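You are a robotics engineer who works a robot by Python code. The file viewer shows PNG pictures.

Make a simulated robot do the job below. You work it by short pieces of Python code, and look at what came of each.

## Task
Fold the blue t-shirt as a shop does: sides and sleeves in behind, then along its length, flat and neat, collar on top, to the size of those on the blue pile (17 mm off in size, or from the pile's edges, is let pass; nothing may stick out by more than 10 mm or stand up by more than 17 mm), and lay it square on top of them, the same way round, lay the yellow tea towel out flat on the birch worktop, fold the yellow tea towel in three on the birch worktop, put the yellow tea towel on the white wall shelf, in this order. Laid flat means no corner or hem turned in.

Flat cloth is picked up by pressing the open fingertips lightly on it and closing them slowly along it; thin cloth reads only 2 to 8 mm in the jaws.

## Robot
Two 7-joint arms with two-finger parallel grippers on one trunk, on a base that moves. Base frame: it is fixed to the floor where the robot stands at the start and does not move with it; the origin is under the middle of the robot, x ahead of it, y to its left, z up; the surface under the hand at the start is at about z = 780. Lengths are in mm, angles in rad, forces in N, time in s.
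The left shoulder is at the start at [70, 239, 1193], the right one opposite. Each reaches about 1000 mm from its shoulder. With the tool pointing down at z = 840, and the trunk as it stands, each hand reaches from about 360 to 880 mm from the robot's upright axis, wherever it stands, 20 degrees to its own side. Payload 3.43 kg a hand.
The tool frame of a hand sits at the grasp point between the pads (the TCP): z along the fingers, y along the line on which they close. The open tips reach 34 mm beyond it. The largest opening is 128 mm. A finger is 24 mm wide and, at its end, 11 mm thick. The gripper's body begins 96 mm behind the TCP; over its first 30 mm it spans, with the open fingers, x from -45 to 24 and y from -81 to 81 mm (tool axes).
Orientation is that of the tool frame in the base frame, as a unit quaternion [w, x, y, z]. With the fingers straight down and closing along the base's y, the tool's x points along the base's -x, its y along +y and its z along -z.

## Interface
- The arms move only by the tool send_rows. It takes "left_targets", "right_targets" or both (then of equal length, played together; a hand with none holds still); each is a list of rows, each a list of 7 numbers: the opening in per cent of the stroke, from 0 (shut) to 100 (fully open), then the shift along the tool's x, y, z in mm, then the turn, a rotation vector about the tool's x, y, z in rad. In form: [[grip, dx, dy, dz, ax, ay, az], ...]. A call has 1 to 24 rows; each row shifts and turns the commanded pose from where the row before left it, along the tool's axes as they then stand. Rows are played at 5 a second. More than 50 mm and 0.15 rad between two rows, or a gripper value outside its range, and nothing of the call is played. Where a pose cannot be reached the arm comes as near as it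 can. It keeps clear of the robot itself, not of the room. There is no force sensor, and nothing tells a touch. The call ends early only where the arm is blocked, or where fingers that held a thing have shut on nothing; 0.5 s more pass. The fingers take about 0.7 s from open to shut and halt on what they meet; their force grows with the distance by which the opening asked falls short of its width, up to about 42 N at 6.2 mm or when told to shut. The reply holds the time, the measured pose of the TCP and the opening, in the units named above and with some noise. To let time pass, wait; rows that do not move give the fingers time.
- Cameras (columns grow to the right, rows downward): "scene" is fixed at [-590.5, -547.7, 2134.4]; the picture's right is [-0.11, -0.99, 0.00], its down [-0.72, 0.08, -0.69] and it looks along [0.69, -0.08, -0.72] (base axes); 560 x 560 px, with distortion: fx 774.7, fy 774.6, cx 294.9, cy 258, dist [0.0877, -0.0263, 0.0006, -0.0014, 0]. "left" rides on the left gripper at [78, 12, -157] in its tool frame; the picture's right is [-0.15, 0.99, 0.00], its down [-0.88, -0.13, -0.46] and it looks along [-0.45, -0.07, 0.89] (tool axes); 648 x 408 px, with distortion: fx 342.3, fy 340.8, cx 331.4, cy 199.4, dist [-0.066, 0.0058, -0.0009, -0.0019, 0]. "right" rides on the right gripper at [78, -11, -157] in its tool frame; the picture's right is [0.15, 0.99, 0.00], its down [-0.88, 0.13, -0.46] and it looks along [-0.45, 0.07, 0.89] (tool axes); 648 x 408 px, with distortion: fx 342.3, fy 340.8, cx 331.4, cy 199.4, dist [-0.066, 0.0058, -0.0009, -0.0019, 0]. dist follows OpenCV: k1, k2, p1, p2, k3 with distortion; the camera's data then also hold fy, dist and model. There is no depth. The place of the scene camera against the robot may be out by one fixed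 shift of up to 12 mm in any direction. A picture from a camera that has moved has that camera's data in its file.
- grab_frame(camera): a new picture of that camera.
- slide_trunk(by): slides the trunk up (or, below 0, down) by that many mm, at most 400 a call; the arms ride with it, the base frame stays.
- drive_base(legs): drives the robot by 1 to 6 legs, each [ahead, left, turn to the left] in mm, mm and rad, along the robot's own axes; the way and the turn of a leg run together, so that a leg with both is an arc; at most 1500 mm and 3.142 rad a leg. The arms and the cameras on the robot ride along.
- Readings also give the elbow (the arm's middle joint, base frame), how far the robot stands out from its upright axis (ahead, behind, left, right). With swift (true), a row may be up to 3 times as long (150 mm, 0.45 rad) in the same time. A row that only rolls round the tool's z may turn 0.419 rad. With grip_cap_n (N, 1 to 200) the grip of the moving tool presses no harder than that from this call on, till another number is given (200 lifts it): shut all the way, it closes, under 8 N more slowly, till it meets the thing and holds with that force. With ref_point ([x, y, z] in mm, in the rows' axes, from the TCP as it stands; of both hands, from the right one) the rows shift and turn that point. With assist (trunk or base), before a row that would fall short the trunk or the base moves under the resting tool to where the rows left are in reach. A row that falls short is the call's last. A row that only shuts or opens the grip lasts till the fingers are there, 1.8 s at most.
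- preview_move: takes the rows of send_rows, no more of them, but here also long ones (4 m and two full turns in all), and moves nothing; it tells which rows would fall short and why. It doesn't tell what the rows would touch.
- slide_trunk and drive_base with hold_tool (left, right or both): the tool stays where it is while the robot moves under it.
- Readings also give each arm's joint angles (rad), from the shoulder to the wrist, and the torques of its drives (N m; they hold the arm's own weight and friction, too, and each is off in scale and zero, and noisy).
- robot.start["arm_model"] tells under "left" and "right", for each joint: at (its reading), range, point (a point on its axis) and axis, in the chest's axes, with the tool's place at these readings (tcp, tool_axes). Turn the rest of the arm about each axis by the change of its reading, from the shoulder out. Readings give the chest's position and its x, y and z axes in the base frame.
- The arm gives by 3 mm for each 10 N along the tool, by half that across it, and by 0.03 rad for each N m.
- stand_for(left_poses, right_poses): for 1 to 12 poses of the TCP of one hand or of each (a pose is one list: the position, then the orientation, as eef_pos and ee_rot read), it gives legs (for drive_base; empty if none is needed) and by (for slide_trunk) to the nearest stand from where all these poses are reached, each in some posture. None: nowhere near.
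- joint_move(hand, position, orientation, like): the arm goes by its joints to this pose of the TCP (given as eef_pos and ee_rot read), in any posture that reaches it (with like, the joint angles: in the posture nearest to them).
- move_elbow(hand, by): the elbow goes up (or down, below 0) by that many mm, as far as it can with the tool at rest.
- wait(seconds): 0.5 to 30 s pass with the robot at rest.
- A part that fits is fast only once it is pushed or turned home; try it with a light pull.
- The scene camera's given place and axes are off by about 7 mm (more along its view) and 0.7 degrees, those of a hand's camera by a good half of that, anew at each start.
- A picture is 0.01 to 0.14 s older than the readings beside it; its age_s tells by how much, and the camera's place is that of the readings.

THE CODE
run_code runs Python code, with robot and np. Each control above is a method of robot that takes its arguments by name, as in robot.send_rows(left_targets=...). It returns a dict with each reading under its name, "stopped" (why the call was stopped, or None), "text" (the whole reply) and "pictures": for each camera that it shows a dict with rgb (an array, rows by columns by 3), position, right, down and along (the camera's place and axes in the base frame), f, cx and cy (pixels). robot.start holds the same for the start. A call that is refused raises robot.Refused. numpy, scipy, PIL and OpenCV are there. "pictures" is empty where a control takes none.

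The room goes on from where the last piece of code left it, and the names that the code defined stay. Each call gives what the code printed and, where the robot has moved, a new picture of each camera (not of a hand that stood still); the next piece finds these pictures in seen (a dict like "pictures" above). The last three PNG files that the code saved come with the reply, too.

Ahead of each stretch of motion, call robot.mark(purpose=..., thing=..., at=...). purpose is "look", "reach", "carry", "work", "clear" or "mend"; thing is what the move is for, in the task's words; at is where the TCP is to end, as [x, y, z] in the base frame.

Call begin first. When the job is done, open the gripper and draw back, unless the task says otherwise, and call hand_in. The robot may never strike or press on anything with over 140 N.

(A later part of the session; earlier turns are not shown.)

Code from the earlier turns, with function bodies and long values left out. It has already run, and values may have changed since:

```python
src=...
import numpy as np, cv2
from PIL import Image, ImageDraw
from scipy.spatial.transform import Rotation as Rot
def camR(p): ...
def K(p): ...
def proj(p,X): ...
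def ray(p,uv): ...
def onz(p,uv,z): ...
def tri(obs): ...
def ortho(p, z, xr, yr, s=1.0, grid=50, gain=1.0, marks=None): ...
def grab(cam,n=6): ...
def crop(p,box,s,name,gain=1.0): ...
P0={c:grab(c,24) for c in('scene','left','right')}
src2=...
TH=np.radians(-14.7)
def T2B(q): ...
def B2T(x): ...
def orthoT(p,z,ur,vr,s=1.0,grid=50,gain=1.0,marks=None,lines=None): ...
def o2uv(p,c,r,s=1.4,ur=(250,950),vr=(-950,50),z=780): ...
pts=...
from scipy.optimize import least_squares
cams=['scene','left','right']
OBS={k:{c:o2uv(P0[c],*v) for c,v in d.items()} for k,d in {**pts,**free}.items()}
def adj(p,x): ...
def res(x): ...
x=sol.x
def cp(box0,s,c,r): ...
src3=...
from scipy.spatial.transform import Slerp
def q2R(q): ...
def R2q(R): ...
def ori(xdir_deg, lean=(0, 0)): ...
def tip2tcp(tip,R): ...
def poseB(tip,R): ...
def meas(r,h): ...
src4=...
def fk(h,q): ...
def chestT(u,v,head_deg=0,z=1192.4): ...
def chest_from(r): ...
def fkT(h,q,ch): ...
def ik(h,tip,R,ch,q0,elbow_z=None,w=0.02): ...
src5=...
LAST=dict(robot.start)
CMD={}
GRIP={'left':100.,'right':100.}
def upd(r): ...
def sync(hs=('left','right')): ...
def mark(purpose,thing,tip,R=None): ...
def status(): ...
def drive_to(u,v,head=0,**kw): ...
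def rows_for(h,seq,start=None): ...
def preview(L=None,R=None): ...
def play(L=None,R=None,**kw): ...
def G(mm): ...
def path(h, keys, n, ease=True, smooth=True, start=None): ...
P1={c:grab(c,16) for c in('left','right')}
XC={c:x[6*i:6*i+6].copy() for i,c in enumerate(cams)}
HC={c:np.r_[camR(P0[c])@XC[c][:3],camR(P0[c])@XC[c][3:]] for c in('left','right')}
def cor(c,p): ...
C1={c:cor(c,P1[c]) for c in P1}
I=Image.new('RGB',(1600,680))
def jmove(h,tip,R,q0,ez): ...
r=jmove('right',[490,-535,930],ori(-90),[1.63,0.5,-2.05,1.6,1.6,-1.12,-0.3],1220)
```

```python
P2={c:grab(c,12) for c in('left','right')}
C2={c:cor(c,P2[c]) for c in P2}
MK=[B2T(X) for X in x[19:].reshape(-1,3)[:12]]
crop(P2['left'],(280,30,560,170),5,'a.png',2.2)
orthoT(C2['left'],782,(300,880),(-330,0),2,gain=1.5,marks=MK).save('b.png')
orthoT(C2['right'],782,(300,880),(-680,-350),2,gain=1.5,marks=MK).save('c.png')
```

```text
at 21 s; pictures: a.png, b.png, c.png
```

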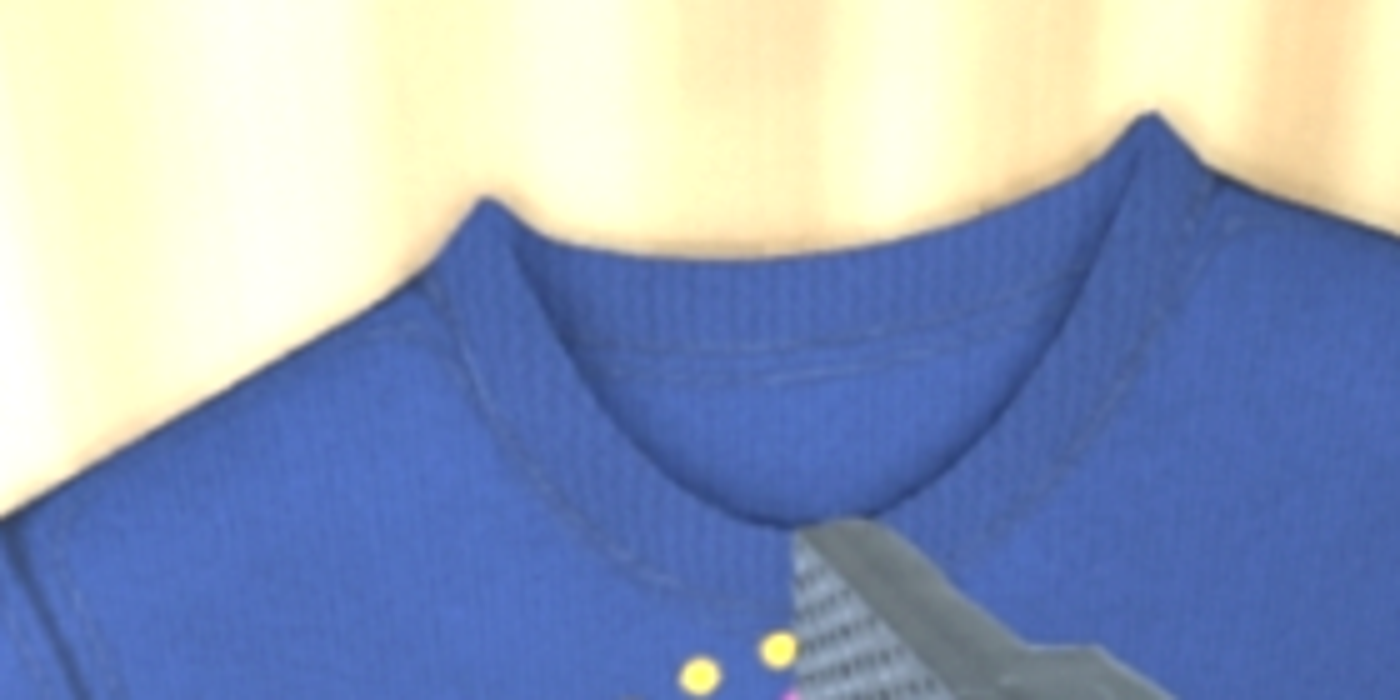

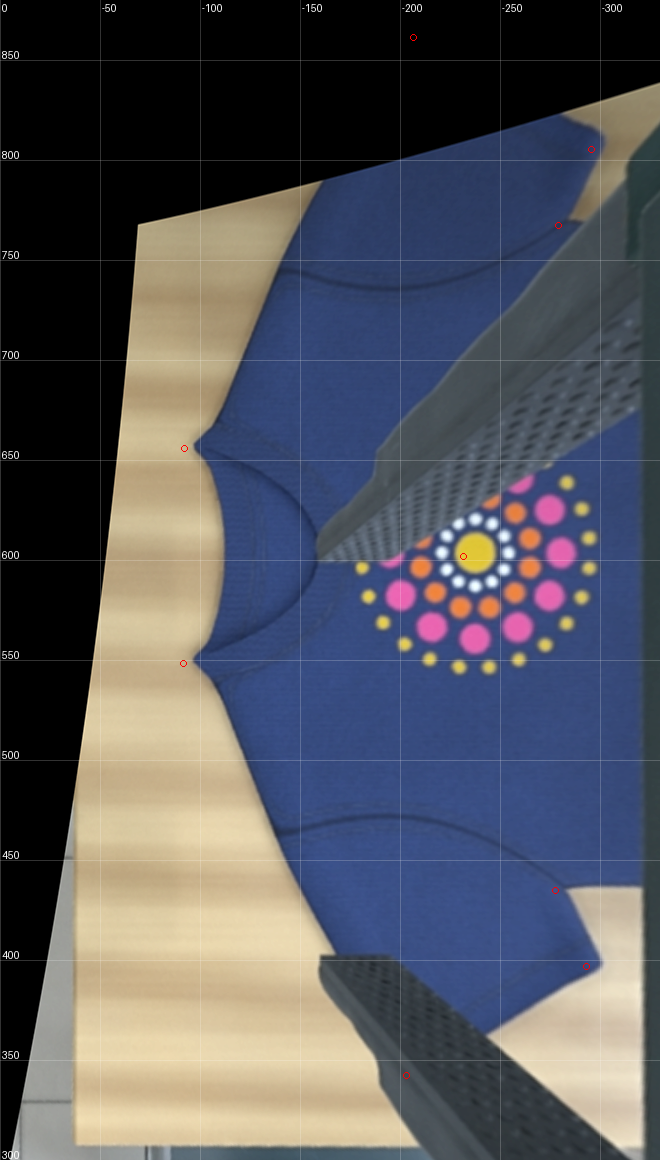

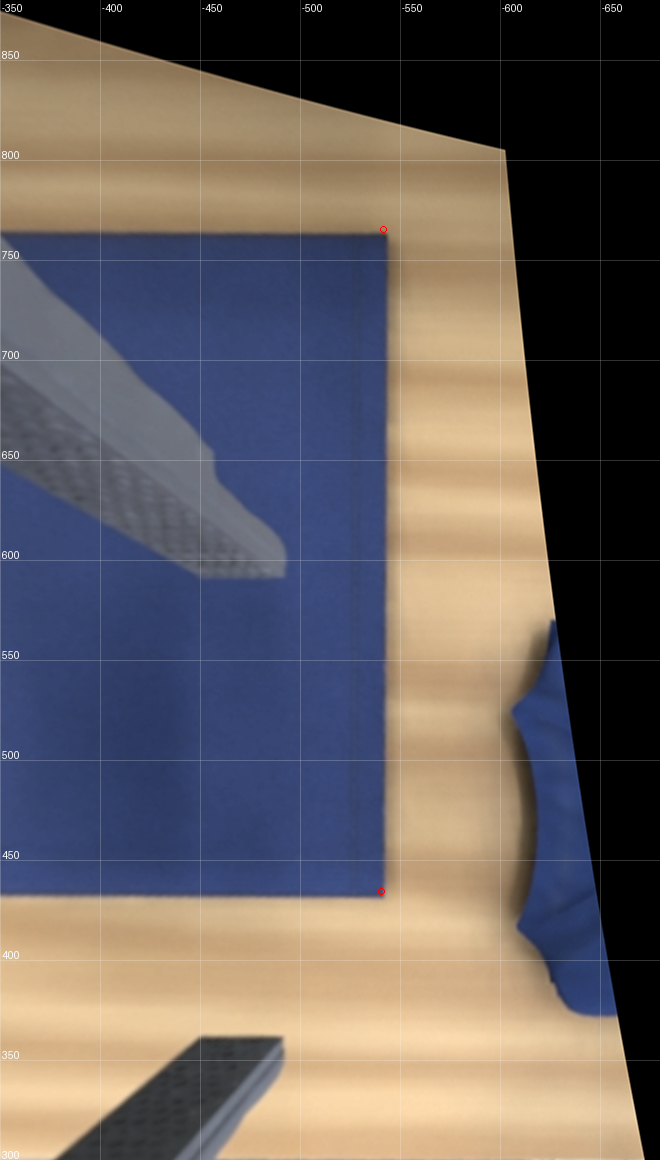

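```python
VIEWS=[('scene',P0['scene']),('left',P0['left']),('right',P0['right']),('left',P1['left']),('right',P1['right']),('left',P2['left']),('right',P2['right'])]
vi={'scene':0,'left':1,'right':2}
OB=[(k,vi[c],uv) for k,d in OBS.items() for c,uv in d.items()]
def addob(i,C,s,ur,vr,d,z=782):
    for k,(c,r) in d.items(): OB.append((k,i,proj(C,T2B([ur[1]-r/s,vr[1]-c/s,z]))))
addob(3,C1['left'],1.3,(250,950),(-1000,50),dict(print=(367.5,453.5),colN=(187,524),hemF=(770,241),hemN=(769,670),pitF=(429,239),pitN=(428,670),cufF=(450,188),cufN=(448,719),tipF=(335,117),tipN=(329,791),pileC=(1042,605)))
addob(4,C1['right'],1.3,(250,950),(-1000,50),dict(print=(362,452),hemF=(770,240),hemN=(768,669),pitN=(425,669),cufN=(444,719),tipN=(326,791),pileC=(1016,596)))
addob(5,C2['left'],2,(300,880),(-330,0),dict(print=(475.5,552.5),colF=(193,444),colN=(193,659),pitF=(568,221),pitN=(567,887),cufN=(603,964),cufF=(607,140)))
addob(6,C2['right'],2,(300,880),(-680,-350),dict(hemF=(388,235),hemN=(384,897)))
names=list(OBS); 
def mk(c,p,y):
    if c=='scene': return adj(p,y)
    R=camR(p); return adj(p,np.r_[R.T@y[:3],R.T@y[3:]])
def res2(z):
    r=[];zt=z[18];X=z[19:].reshape(-1,3)
    for i,c in enumerate(cams): r+=list(z[6*i:6*i+3]/(7 if c=='scene' else 2.5))+list(z[6*i+3:6*i+6]/(0.008 if c=='scene' else 0.005))
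    C=[mk(c,p,z[6*vi[c]:6*vi[c]+6]) for c,p in VIEWS]
    r.append((zt-781)/4)
    for k,i,uv in OB: r+=list((proj(C[i],X[names.index(k)])-uv)/0.6)
    for j,k in enumerate(names):
        if k in pts: r.append((X[j,2]-zt)/0.7)
    return np.array(r)
z0=x.copy(); z0[6:12]=HC['left']; z0[12:18]=HC['right']
s2=least_squares(res2,z0,x_scale='jac'); z=s2.x
cov=np.linalg.inv(s2.jac.T@s2.jac); print('cost',s2.cost,len(s2.fun),'zt',z[18],np.sqrt(cov[18,18]))
for i,c in enumerate(cams): print(c,z[6*i:6*i+3],np.degrees(z[6*i+3:6*i+6]),np.sqrt(np.diag(cov))[6*i:6*i+3])
PT={k:B2T(z[19:].reshape(-1,3)[j]) for j,k in enumerate(names)}
for k in PT: print(k,PT[k])
XC['scene']=z[:6].copy(); HC['left']=z[6:12].copy(); HC['right']=z[12:18].copy()
I=Image.new('RGB',(1400,1000))
for i,h in enumerate(('left','right')):
    C=cor(h,P2[h]); R=q2R(LAST[h+'_ee_rot']); p=np.array(LAST[h+'_eef_pos'])
    im=Image.fromarray(np.clip(P2[h]['rgb']*1.5,0,255).astype(np.uint8)).resize((648*5,408*5),Image.BICUBIC); d=ImageDraw.Draw(im)
    for sy in(-1,1):
        for sx in(-1,1):
            for zz in (34,14):
                uv=(proj(C,p+R@[12*sx,64*sy,zz])+.5)*5; d.ellipse([uv[0]-3,uv[1]-3,uv[0]+3,uv[1]+3],fill=(255,0,0))
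    I.paste(im.crop((950,620,2350,1120)),(0,500*i))
I.save('a.png')
```

```text
cost 25.323369293291005 179 zt 782.8305405488413 1.694449533150157
scene [-3.71 -2.11 -2.34] [-0.21 -0.39 -0.38] [3.5  4.8  4.13]
left [-0.81 -0.39  0.87] [-0.24  0.2  -0.06] [1.1  1.3  1.53]
right [-1.04 -2.78 -2.03] [ 0.27 -0.26  0.  ] [1.2  1.39 1.55]
print [ 600.84 -235.57  783.09]
colF [655.36 -95.57 782.66]
colN [548.17 -95.4  782.52]
hemF [ 764.45 -546.11  782.68]
hemN [ 433.45 -544.03  782.71]
pitF [ 766.28 -282.93  782.46]
pitN [ 434.24 -281.53  782.64]
cufF [ 804.8  -300.4   783.43]
cufN [ 396.09 -297.89  783.49]
tipF [ 859.99 -211.51  782.83]
tipN [ 341.56 -206.56  782.91]
tBL [906.34 -37.17 782.61]
pileC [ 476.17 -742.44  815.14]
pileColF [ 526.31 -608.97  805.96]
pileColN [ 424.24 -610.08  810.1 ]
pileShF [ 563.82 -629.57  814.42]
pileBF [ 567.7  -821.77  816.1 ]
towA [ 634.35 -687.47  779.1 ]
at 21 s; pictures: a.png
```

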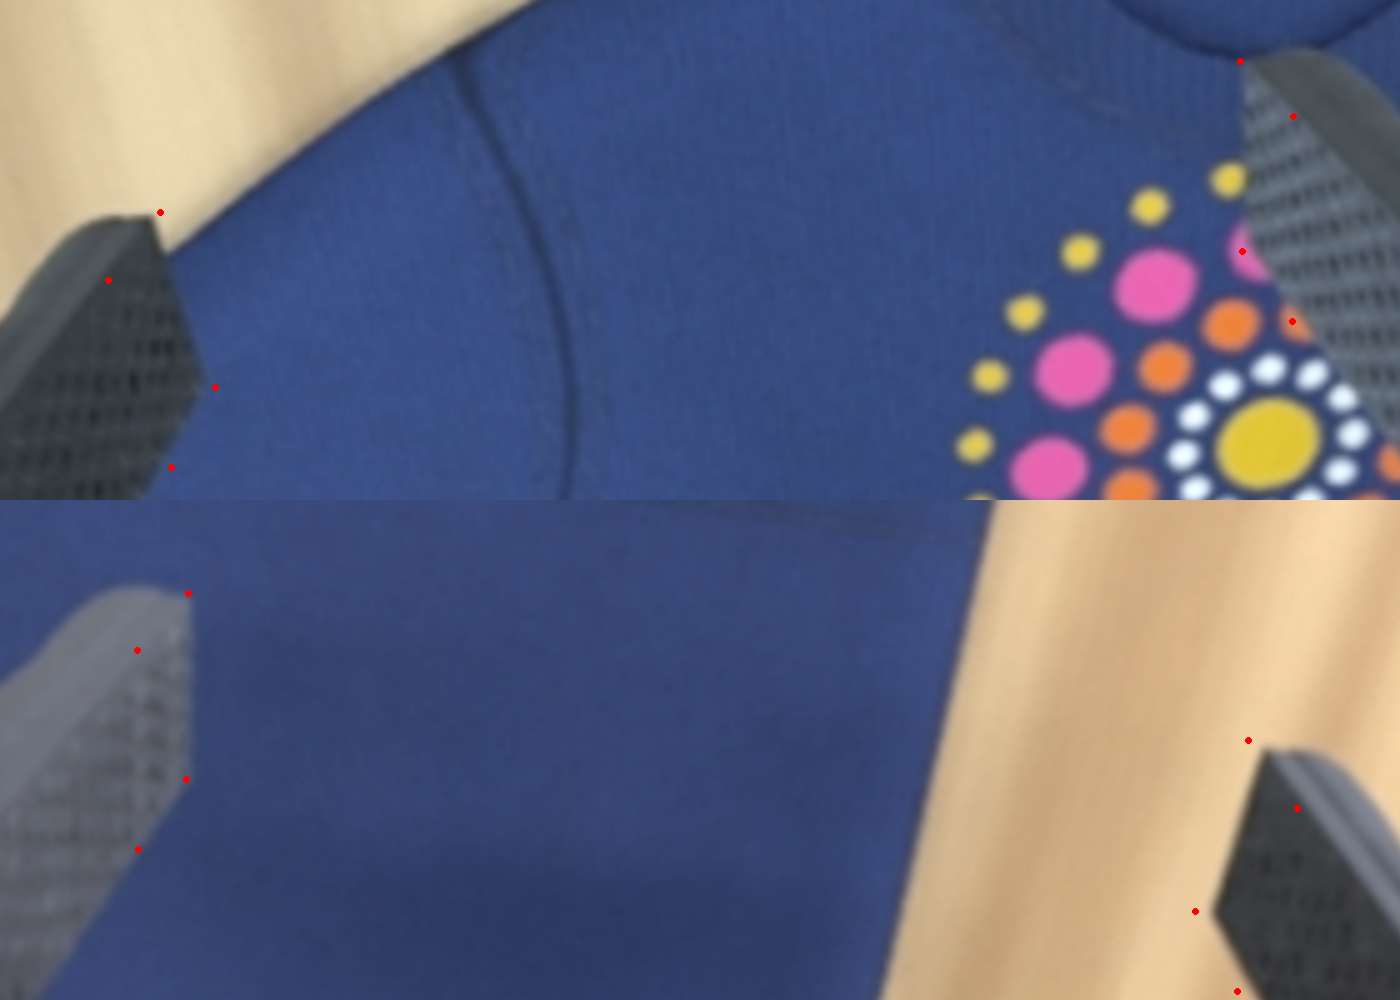

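```python
FO={'left':{(1,-1):(153,215),(-1,-1):(206,383),(1,1):(1243,63),(-1,1):(1246,235)},'right':{(1,-1):(191,98),(-1,-1):(189,280),(1,1):(1266,248),(-1,1):(1213,412)}}
def res3(y):
    z=y[:-2]; r=list(res2(z)); r+=[(y[-2]-12)/.7,(y[-1]-64)/.5]
    for h in FO:
        C=mk(h,P2[h],z[6*vi[h]:6*vi[h]+6]); Rc=camR(P2[h])
        R=q2R(LAST[h+'_ee_rot']); p=np.array(LAST[h+'_eef_pos'])
        for (sx,sy),(c,rr) in FO[h].items(): r+=list((proj(C,p+R@[y[-2]*sx,y[-1]*sy,34])-[(c+950)/5-.5,(rr+620)/5-.5])/0.8)
    return np.array(r)
s3=least_squares(res3,np.r_[z,12,64],x_scale='jac'); z=s3.x[:-2]
cov=np.linalg.inv(s3.jac.T@s3.jac); print('cost',s3.cost,'zt',z[18],np.sqrt(cov[18,18]),s3.x[-2:])
for i,c in enumerate(cams): print(c,z[6*i:6*i+3],np.degrees(z[6*i+3:6*i+6]))
PT={k:B2T(z[19:].reshape(-1,3)[j]) for j,k in enumerate(names)}
for k in PT: print(k,PT[k])
XC['scene']=z[:6].copy(); HC['left']=z[6:12].copy(); HC['right']=z[12:18].copy()
uL=PT['print'][0]+0.3-90; uR=(PT['hemF'][0]+PT['hemN'][0])/2-90
vL=PT['colN'][1]-43; vR=PT['hemN'][1]+16
print(uL,vL,uR,vR)
mark('reach','blue t-shirt',[uL,vL,782])
n=8
play(L=path('left',[([uL,vL,815],None,G(42)),([uL,vL,790],None,G(42))],n),R=path('right',[([uR,vR,825],None,G(42)),([uR,vR,790],None,G(42))],n))
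status(); print(LAST['left_joint torques'],LAST['right_joint torques'])
```

```text
cost 30.377670047533545 zt 782.7436580383245 0.9187994705872389 [11.42 64.6 ]
scene [-2.7  -2.23 -3.46] [-0.21 -0.39 -0.39]
left [-0.26  0.15  1.23] [-0.21  0.14 -0.05]
right [-2.55 -3.3  -1.09] [ 0.25 -0.18  0.04]
print [ 600.96 -235.95  783.05]
colF [655.53 -96.1  782.59]
colN [548.39 -95.89 782.45]
hemF [ 764.31 -546.24  782.62]
hemN [ 434.17 -544.04  782.42]
pitF [ 766.2  -283.33  782.37]
pitN [ 434.44 -281.84  782.6 ]
cufF [ 804.67 -300.8   783.33]
cufN [ 396.33 -298.21  783.46]
tipF [ 859.92 -211.97  782.75]
tipN [ 341.9  -206.83  782.84]
tBL [906.39 -37.59 782.5 ]
pileC [ 476.46 -742.54  814.53]
pileColF [ 526.23 -608.98  806.33]
pileColN [ 424.54 -610.1   809.93]
pileShF [ 563.67 -629.54  814.82]
pileBF [ 567.86 -821.53  815.66]
towA [ 634.04 -687.31  779.6 ]
511.25841729628144 -138.88545397579512 509.2417919347573 -528.0371803514946
left: tip [ 511.  -138.8  790.3] open 41.9 q [1.45, 0.702, -1.751, 1.686, 1.442, -1.325, -0.564] elbow [ 304.  118. 1149.] err [-0.2  0.1  0.3] [0.  0.  0.2]
right: tip [ 509.6 -528.1  789.9] open 41.9 q [1.422, 0.56, -1.709, 1.669, 1.421, -1.367, -0.435] elbow [ 337. -813. 1136.] err [ 0.3 -0.  -0.1] [-0.   0.2 -0.1]
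base [-111.4 -378.6] 0.32 chest z 1196.0 t 23.4
[23.63, 1.97, 9.85, 0.18, 0.03, 0.35, 0.24] [27.08, 0.11, 7.89, 0.75, -0.18, 0.02, 0.09]
at 23 s; pictures: scene, right, left
```

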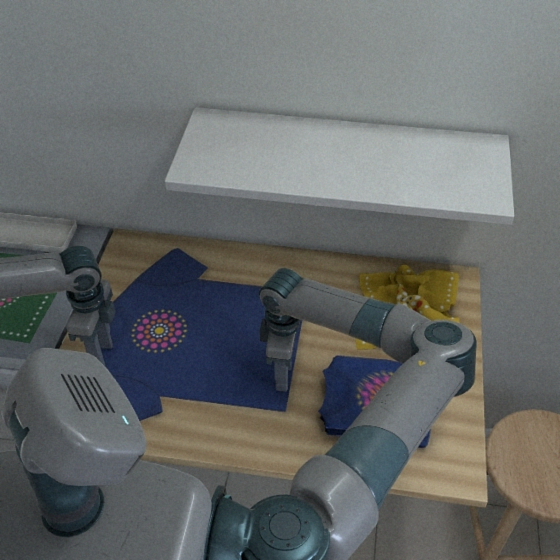

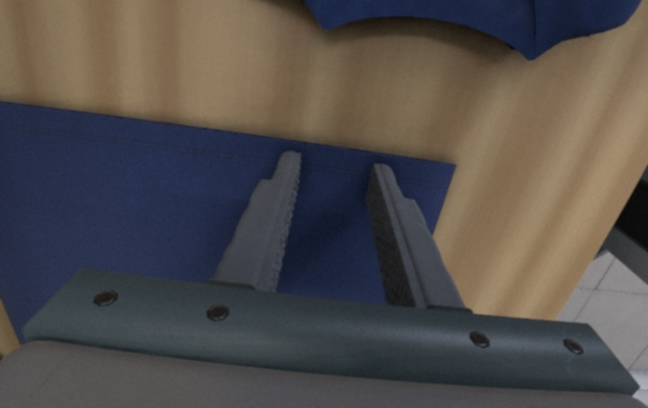

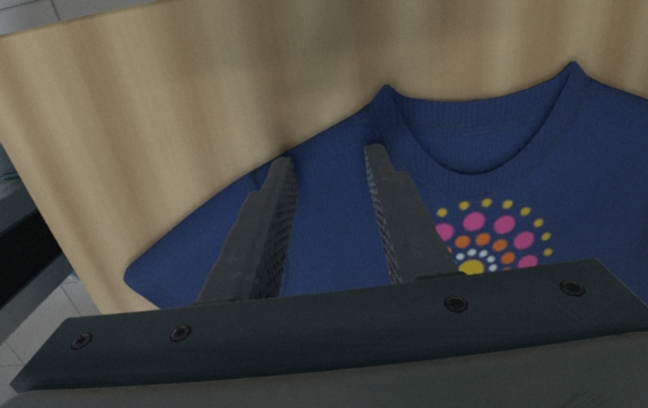

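```python
play(L=path('left',[([uL,vL,779.5],None,None)],3),R=path('right',[([uR,vR,779.5],None,None)],3))
status(); print(LAST['left_joint torques'],LAST['right_joint torques'])
```

```text
left: tip [ 510.9 -138.8  782.3] open 41.9 q [1.436, 0.698, -1.752, 1.677, 1.431, -1.312, -0.565] elbow [ 304.  117. 1144.] err [-0.4  0.1  2.8] [-0.1 -0.1  0.2]
right: tip [ 509.4 -528.2  783. ] open 41.9 q [1.41, 0.559, -1.712, 1.66, 1.41, -1.358, -0.438] elbow [ 337. -812. 1131.] err [ 0.2 -0.2  3.5] [-0.   0.2 -0.1]
base [-111.4 -378.6] 0.32 chest z 1196.2 t 24.2
[21.27, 1.81, 8.52, 0.18, 0.16, 0.3, 0.19] [23.63, -1.02, 5.85, 0.46, 0.06, 0.16, 0.02]
at 24 s; pictures: scene, right, left
```

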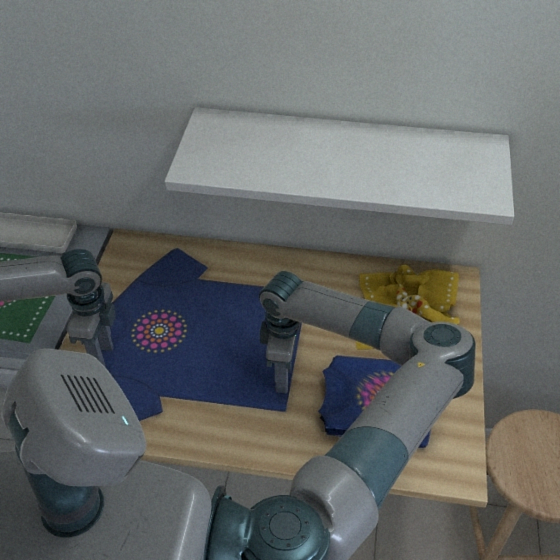

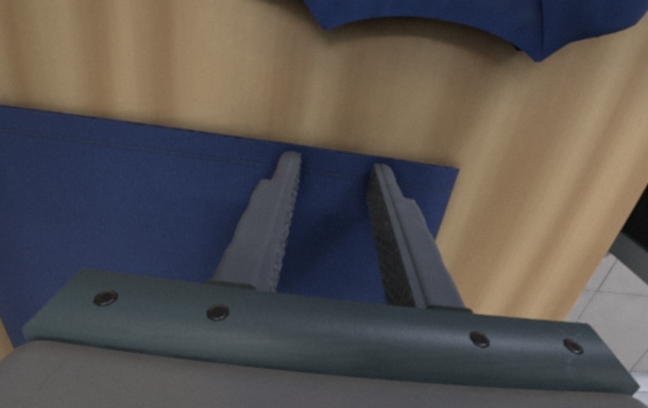

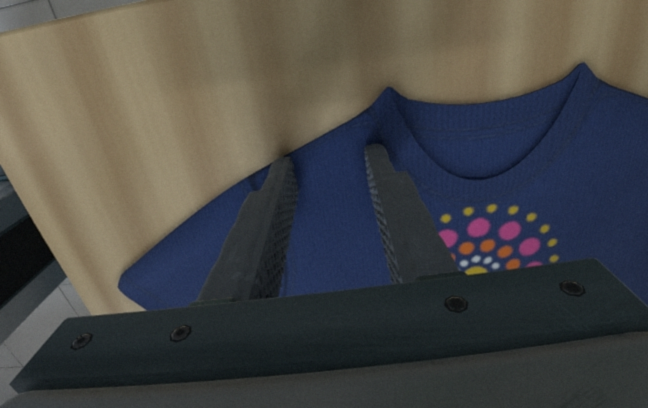

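```python
def closing(h,w0,step=7,z=None):
    t,R=CMD[h]; t=np.array(t,float)
    if z is not None: t[2]=z
    ws=list(np.arange(w0-step,8,-step))+[0,0]
    return [(t,R,G(w)) for w in ws]
play(L=closing('left',42),R=closing('right',42,z=780.2))
status(); print(LAST['left_joint torques'],LAST['right_joint torques'])
```

```text
left: tip [ 511.6 -139.6  782.4] open 3.8 q [1.436, 0.695, -1.752, 1.676, 1.426, -1.316, -0.562] elbow [ 305.  116. 1144.] err [ 0.3 -0.7  2.9] [ 0.2 -0.3  0.2]
right: tip [ 509.1 -527.3  783. ] open 3.8 q [1.41, 0.555, -1.712, 1.662, 1.407, -1.36, -0.436] elbow [ 338. -811. 1131.] err [-0.2  0.8  2.8] [-0.2 -0.   0.2]
base [-111.4 -378.6] 0.32 chest z 1196.0 t 31.6
[21.21, 2.55, 7.9, 0.67, 0.38, 0.08, 0.27] [24.09, 0.52, 5.57, -0.16, -0.31, -0.15, 0.07]
at 32 s; pictures: scene, right, left
```

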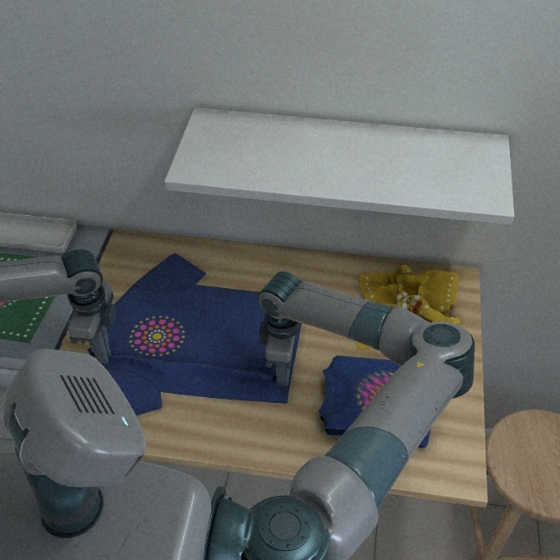

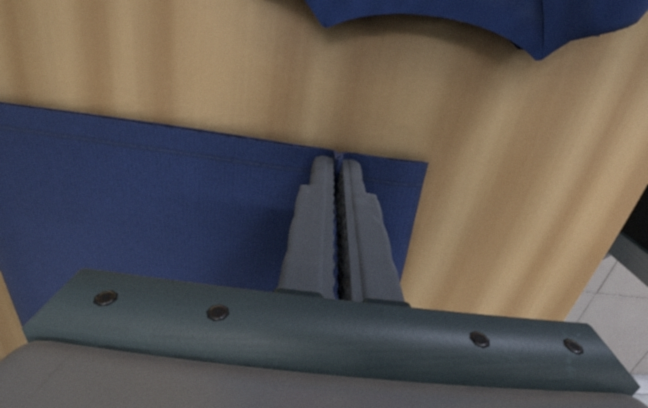

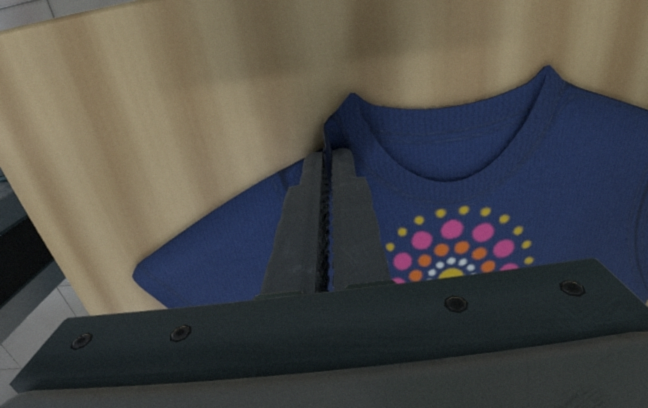

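```python
mark('work','blue t-shirt',[545,vL,945])
n=11
play(L=path('left',[([515,vL+1,830],None,0),([545,vL+1.5,945],None,0)],n),R=path('right',[([513.5,vR-1,830],None,0),([545,vR-1.5,945],None,0)],n))
status(); print(LAST['left_joint torques'],LAST['right_joint torques'])
Q={c:cor(c,grab(c,8)) for c in('scene','left','right')}
crop(Q['scene'],(50,200,350,460),4,'a.png',1.8)
```

```text
left: tip [ 545.6 -137.7  945.2] open 3.8 q [1.669, 0.681, -1.651, 1.614, 1.641, -1.546, -0.644] elbow [ 311.  111. 1224.] err [ 0.6 -0.3  0.2] [0.2 0.  0.2]
right: tip [ 545.  -528.6  944.8] open 3.8 q [1.648, 0.543, -1.618, 1.597, 1.63, -1.56, -0.517] elbow [ 345. -806. 1219.] err [-0.   0.9 -0.2] [-0.2 -0.   0.2]
base [-111.4 -378.6] 0.32 chest z 1191.2 t 34.4
[25.47, 0.36, 10.18, -0.86, 0.07, 0.08, 0.26] [29.18, -0.55, 8.38, -0.57, -0.14, -0.29, 0.08]
at 35 s; pictures: scene, right, left, a.png
```

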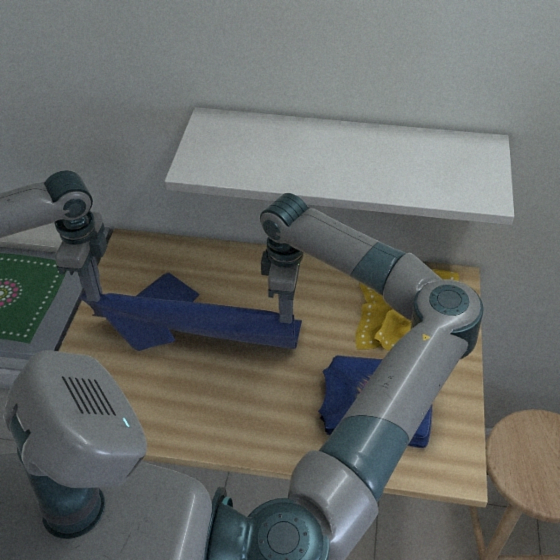

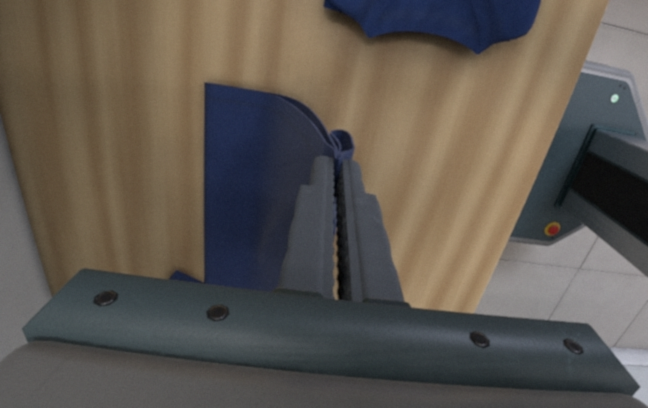

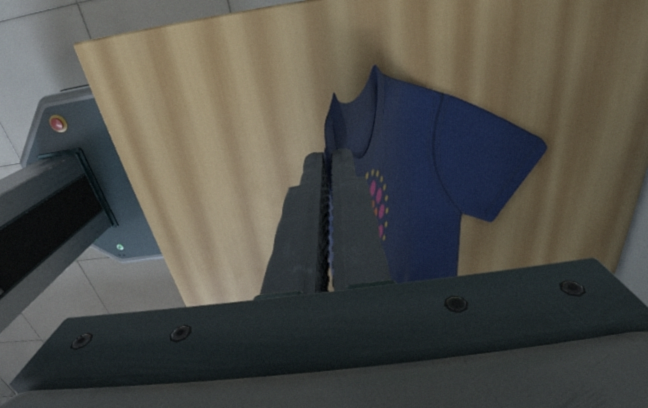

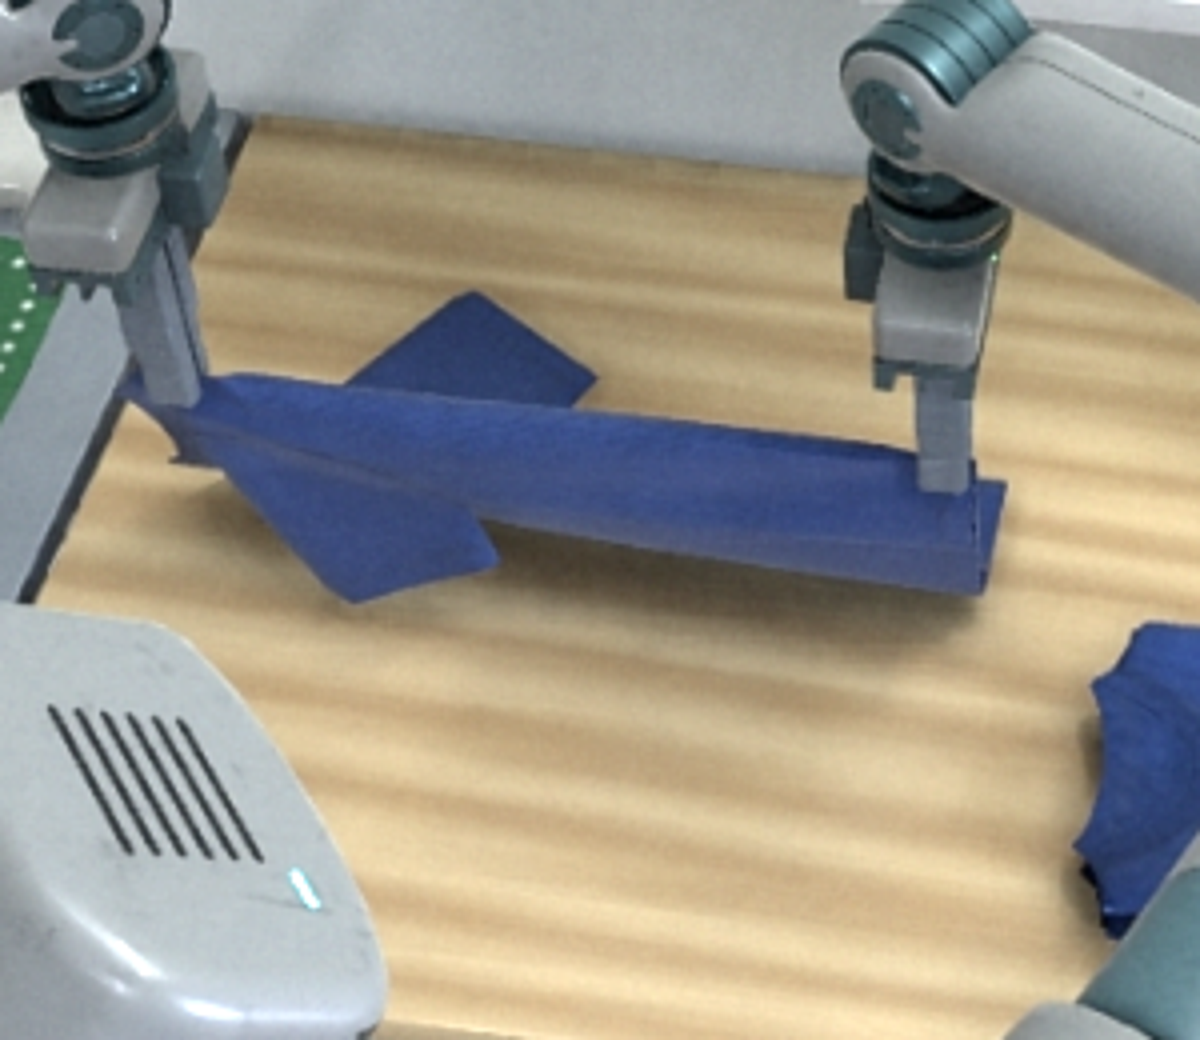

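```python
Q={c:cor(c,grab(c,16)) for c in('scene','left','right')}
crop(Q['right'],(190,70,390,200),6,'a.png',2.2)
crop(Q['left'],(280,50,480,200),6,'b.png',2.5)
for n,uv in dict(sleevetip=cp((50,200),4,355,602),cuff=cp((50,200),4,498,566),hemcorner=cp((50,200),4,980,595),pit=cp((50,200),4,482,520),mid=cp((50,200),4,700,557)).items():
    d=B2T(ray(Q['scene'],uv)[0]); o=B2T(Q['scene']['position']); print(n,[ (o+d*(uu-o[0])/d[0]).round() for uu in(525,535,545)])
```

```text
sleevetip [array([ 525., -214.,  807.]), array([ 535., -209.,  793.]), array([ 545., -204.,  779.])]
cuff [array([ 525., -296.,  852.]), array([ 535., -292.,  838.]), array([ 545., -288.,  825.])]
hemcorner [array([ 525., -549.,  873.]), array([ 535., -548.,  860.]), array([ 545., -547.,  847.])]
pit [array([ 525., -292.,  889.]), array([ 535., -288.,  876.]), array([ 545., -284.,  863.])]
mid [array([ 525., -405.,  878.]), array([ 535., -402.,  865.]), array([ 545., -399.,  852.])]
at 35 s; pictures: a.png, b.png
```

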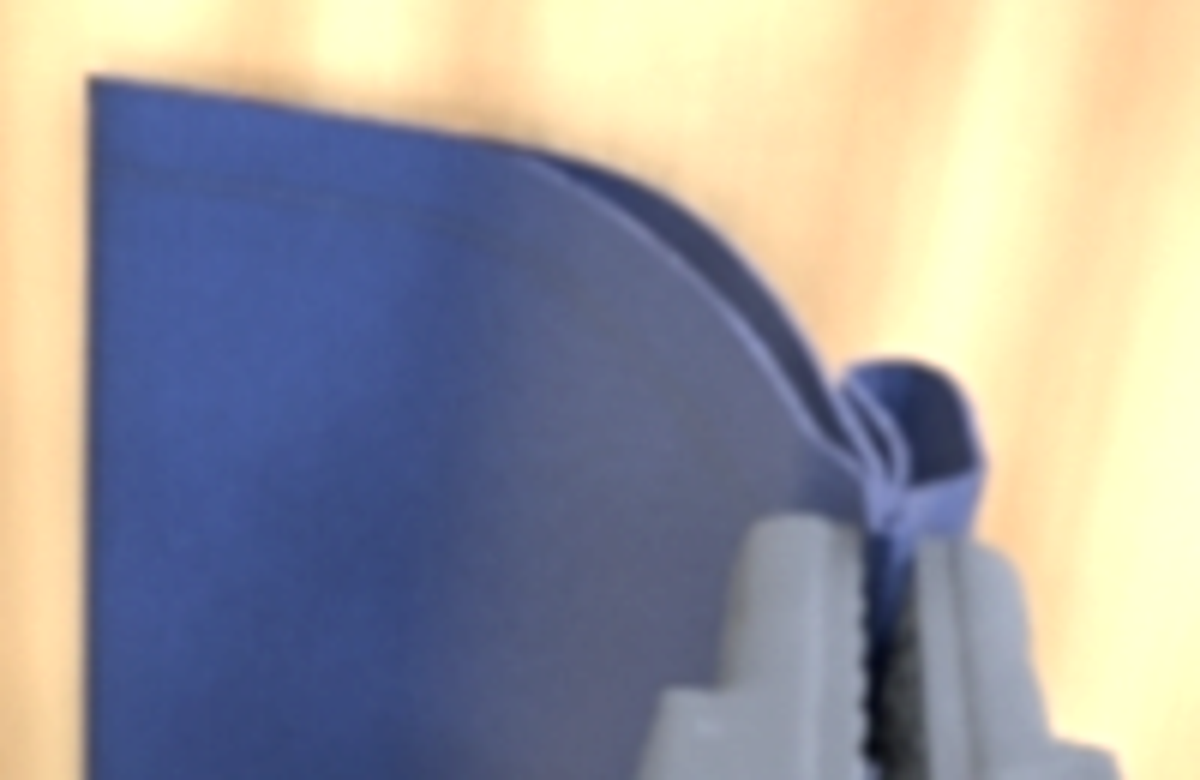

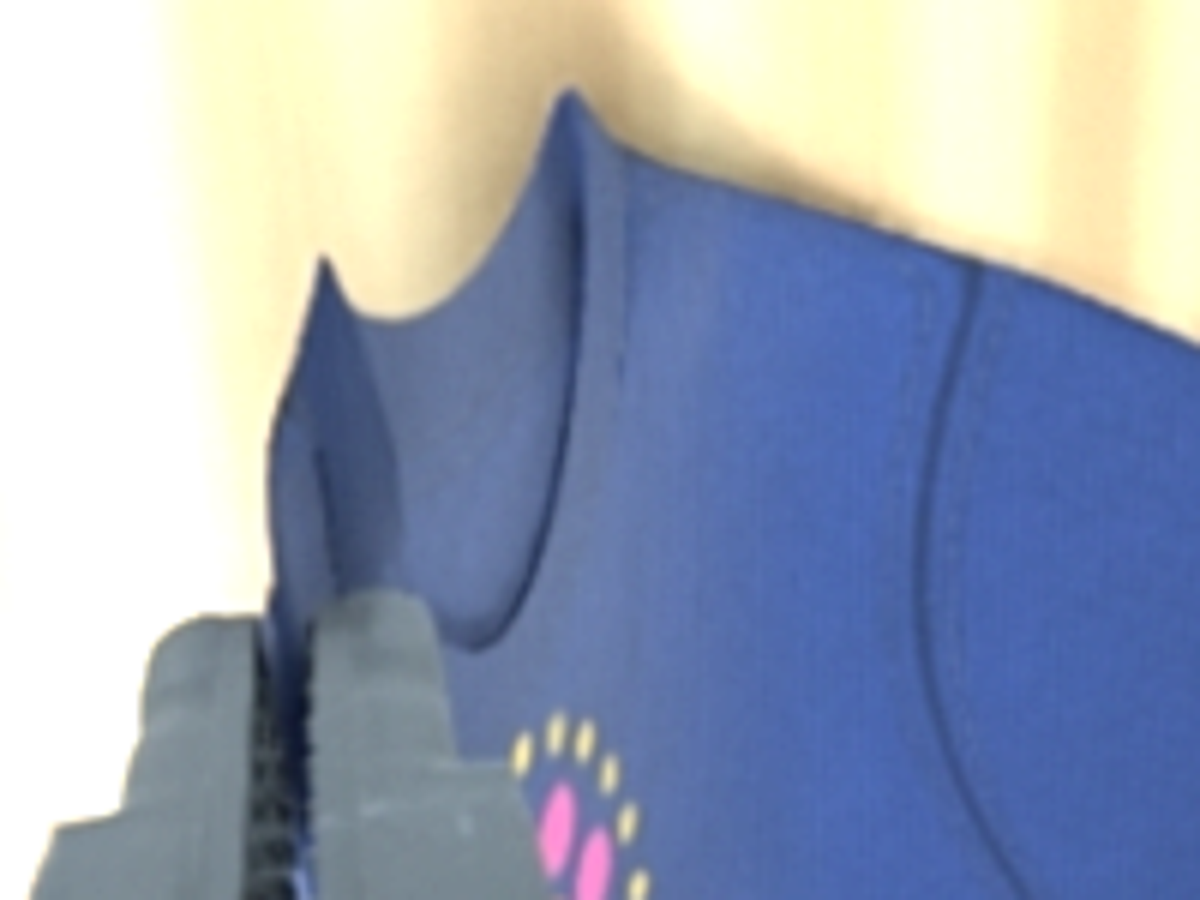

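```python
print('far hem corner',B2T(onz(Q['right'],cp((190,70),6,90,77),783)))
print('flap corner',[ (B2T(a) if i==0 else a) for i,a in enumerate(tri([(Q['right'],cp((190,70),6,845,380)),(Q['scene'],cp((50,200),4,980,595))]))])
mark('work','blue t-shirt',[388,vL,794],ori(90,(-25,0)))
n=14
def lay(h,v,xd): return path(h,[([465,v,868],ori(xd,(-8,0)),0),([410,v,814],ori(xd,(-20,0)),0),([388,v,795],ori(xd,(-25,0)),0)],n)
L_,R_=lay('left',vL+1.5,90),lay('right',vR-1.5,-90)
print(preview(L_,R_))
play(L=L_,R=R_); status()
Q={c:cor(c,grab(c,8)) for c in('scene','left','right')}
crop(Q['scene'],(50,230,350,490),4,'a.png',1.8)
```

```text
far hem corner [ 677.25 -543.3   783.  ]
flap corner [array([ 545.96, -538.01,  850.67]), [9.2, 9.2]]
every row is in reach
left: tip [ 388.  -137.8  794.9] open 3.8 q [1.332, 0.922, -1.831, 2.412, 0.688, -1.4, 0.058] elbow [ 233.  188. 1116.] err [ 0.  -0.4 -0.1] [0.2 0.1 0.1]
right: tip [ 388.  -529.1  795.8] open 3.8 q [1.344, 0.688, -1.838, 2.386, 0.717, -1.517, 0.229] elbow [ 302. -860. 1104.] err [-0.   0.4  0.8] [-0.1  0.1  0. ]
base [-111.4 -378.6] 0.32 chest z 1191.2 t 38.3
at 38 s; pictures: scene, right, left, a.png
```

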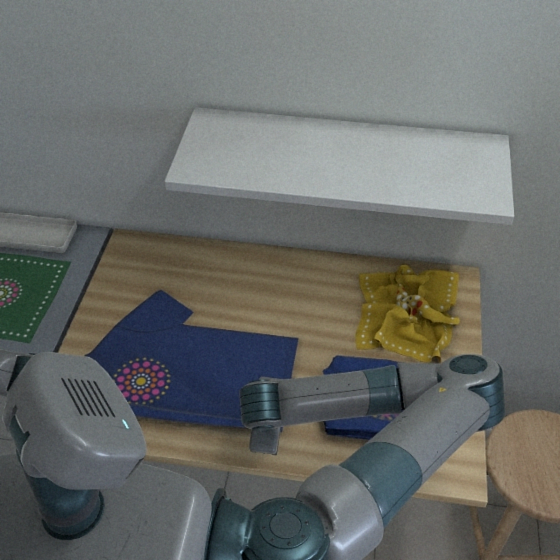

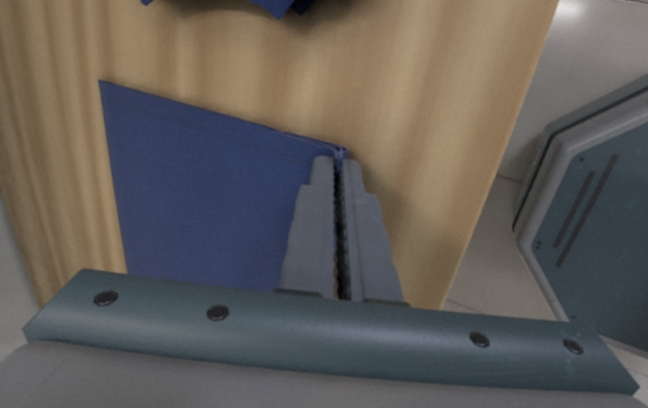

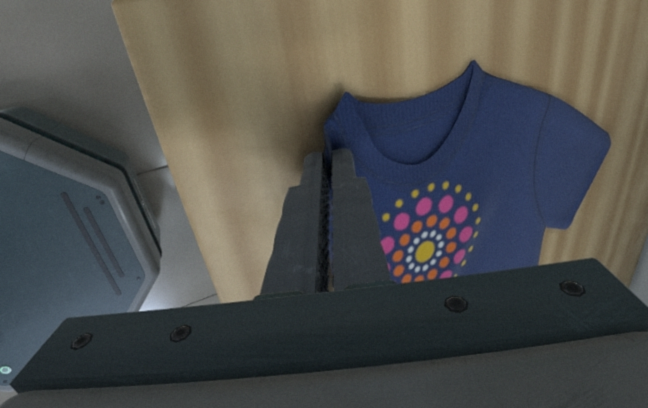

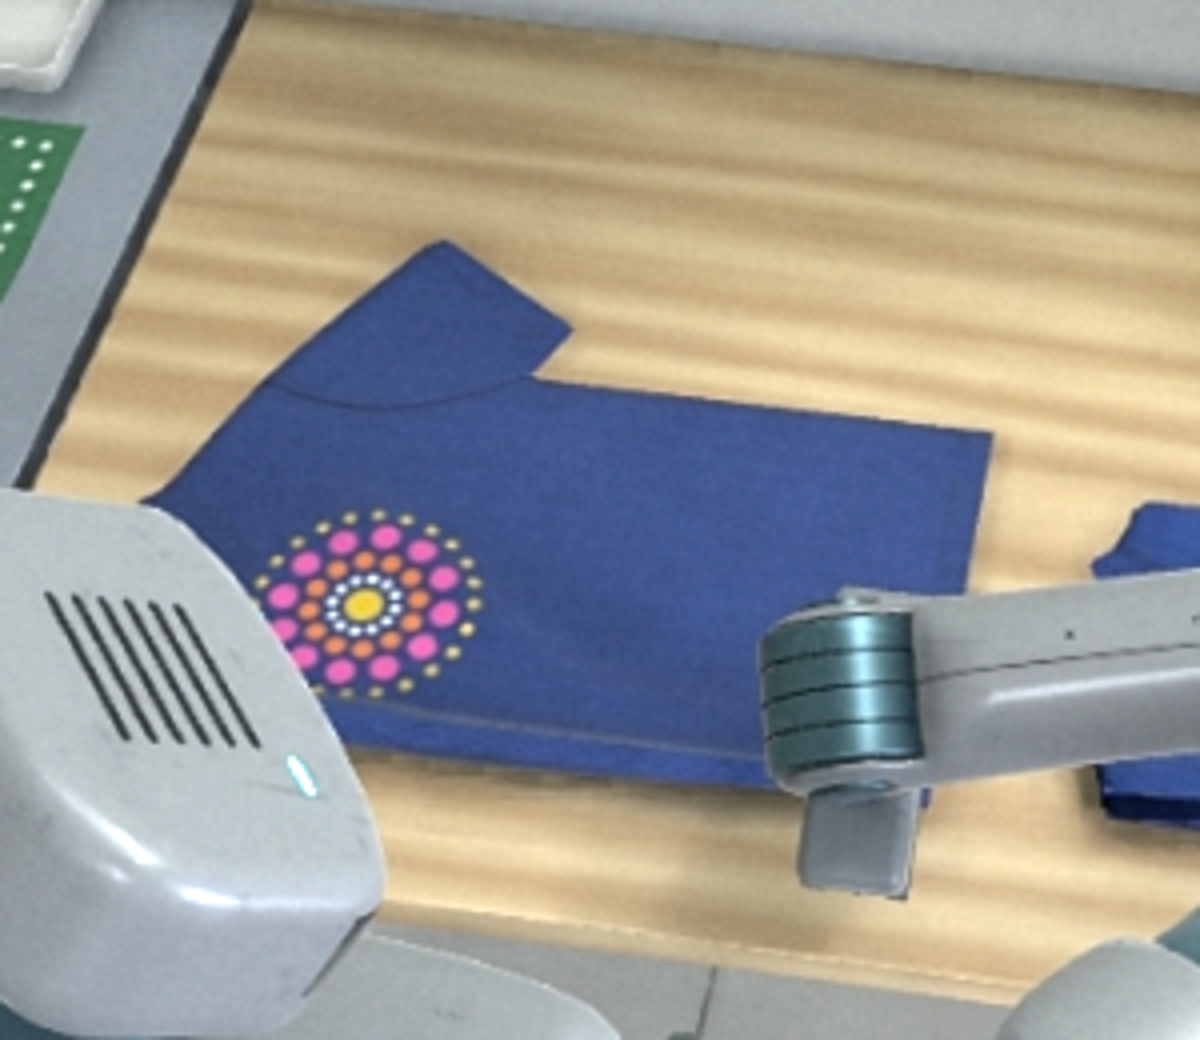

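```python
mark('clear','blue t-shirt',[372,vL,830],ori(90,(-25,0)))
def rel(h,v,xd):
    R=CMD[h][1]
    return [(np.array([387.5,v,796.]),R,G(14)),(np.array([386,v,798.]),R,G(26)),(np.array([381,v,806.]),R,G(32)),(np.array([374,v,822.]),R,G(34))]
play(L=rel('left',vL+1.5,90),R=rel('right',vR-1.5,-90))
mark('reach','blue t-shirt',[550,vL,782])
n=9
play(L=path('left',[([390,vL,870],ori(90,(-18,0)),G(38)),([520,vL,880],ori(90),G(42))],n),R=path('right',[([390,vR,870],ori(-90,(-18,0)),G(38)),([520,vR,880],ori(-90),G(42))],n))
status()
def look(cs=('scene','left','right'),n=8): return {c:cor(c,grab(c,n)) for c in cs}
Q=look()
orthoT(Q['scene'],785,(300,800),(-700,-50),2,gain=1.8).save('a.png')
I=Image.new('RGB',(1400,1000))
I.paste(orthoT(Q['left'],785,(300,800),(-400,-50),2,gain=1.8),(0,0)); I.paste(orthoT(Q['right'],785,(300,800),(-650,-300),2,gain=1.8),(700,0)); I.save('b.png')
```

```text
left: tip [ 519.8 -139.   880.3] open 42.2 q [1.585, 0.712, -1.695, 1.705, 1.566, -1.456, -0.583] elbow [ 305.  122. 1192.] err [-0.2 -0.1  0.3] [-0.   0.2 -0.1]
right: tip [ 519.6 -527.5  879.6] open 40.8 q [1.56, 0.571, -1.66, 1.689, 1.548, -1.475, -0.449] elbow [ 340. -816. 1185.] err [-0.4  0.5 -0.4] [0.  0.  0.1]
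base [-111.4 -378.6] 0.32 chest z 1191.4 t 42.4
at 42 s; pictures: scene, right, left, a.png, b.png
```

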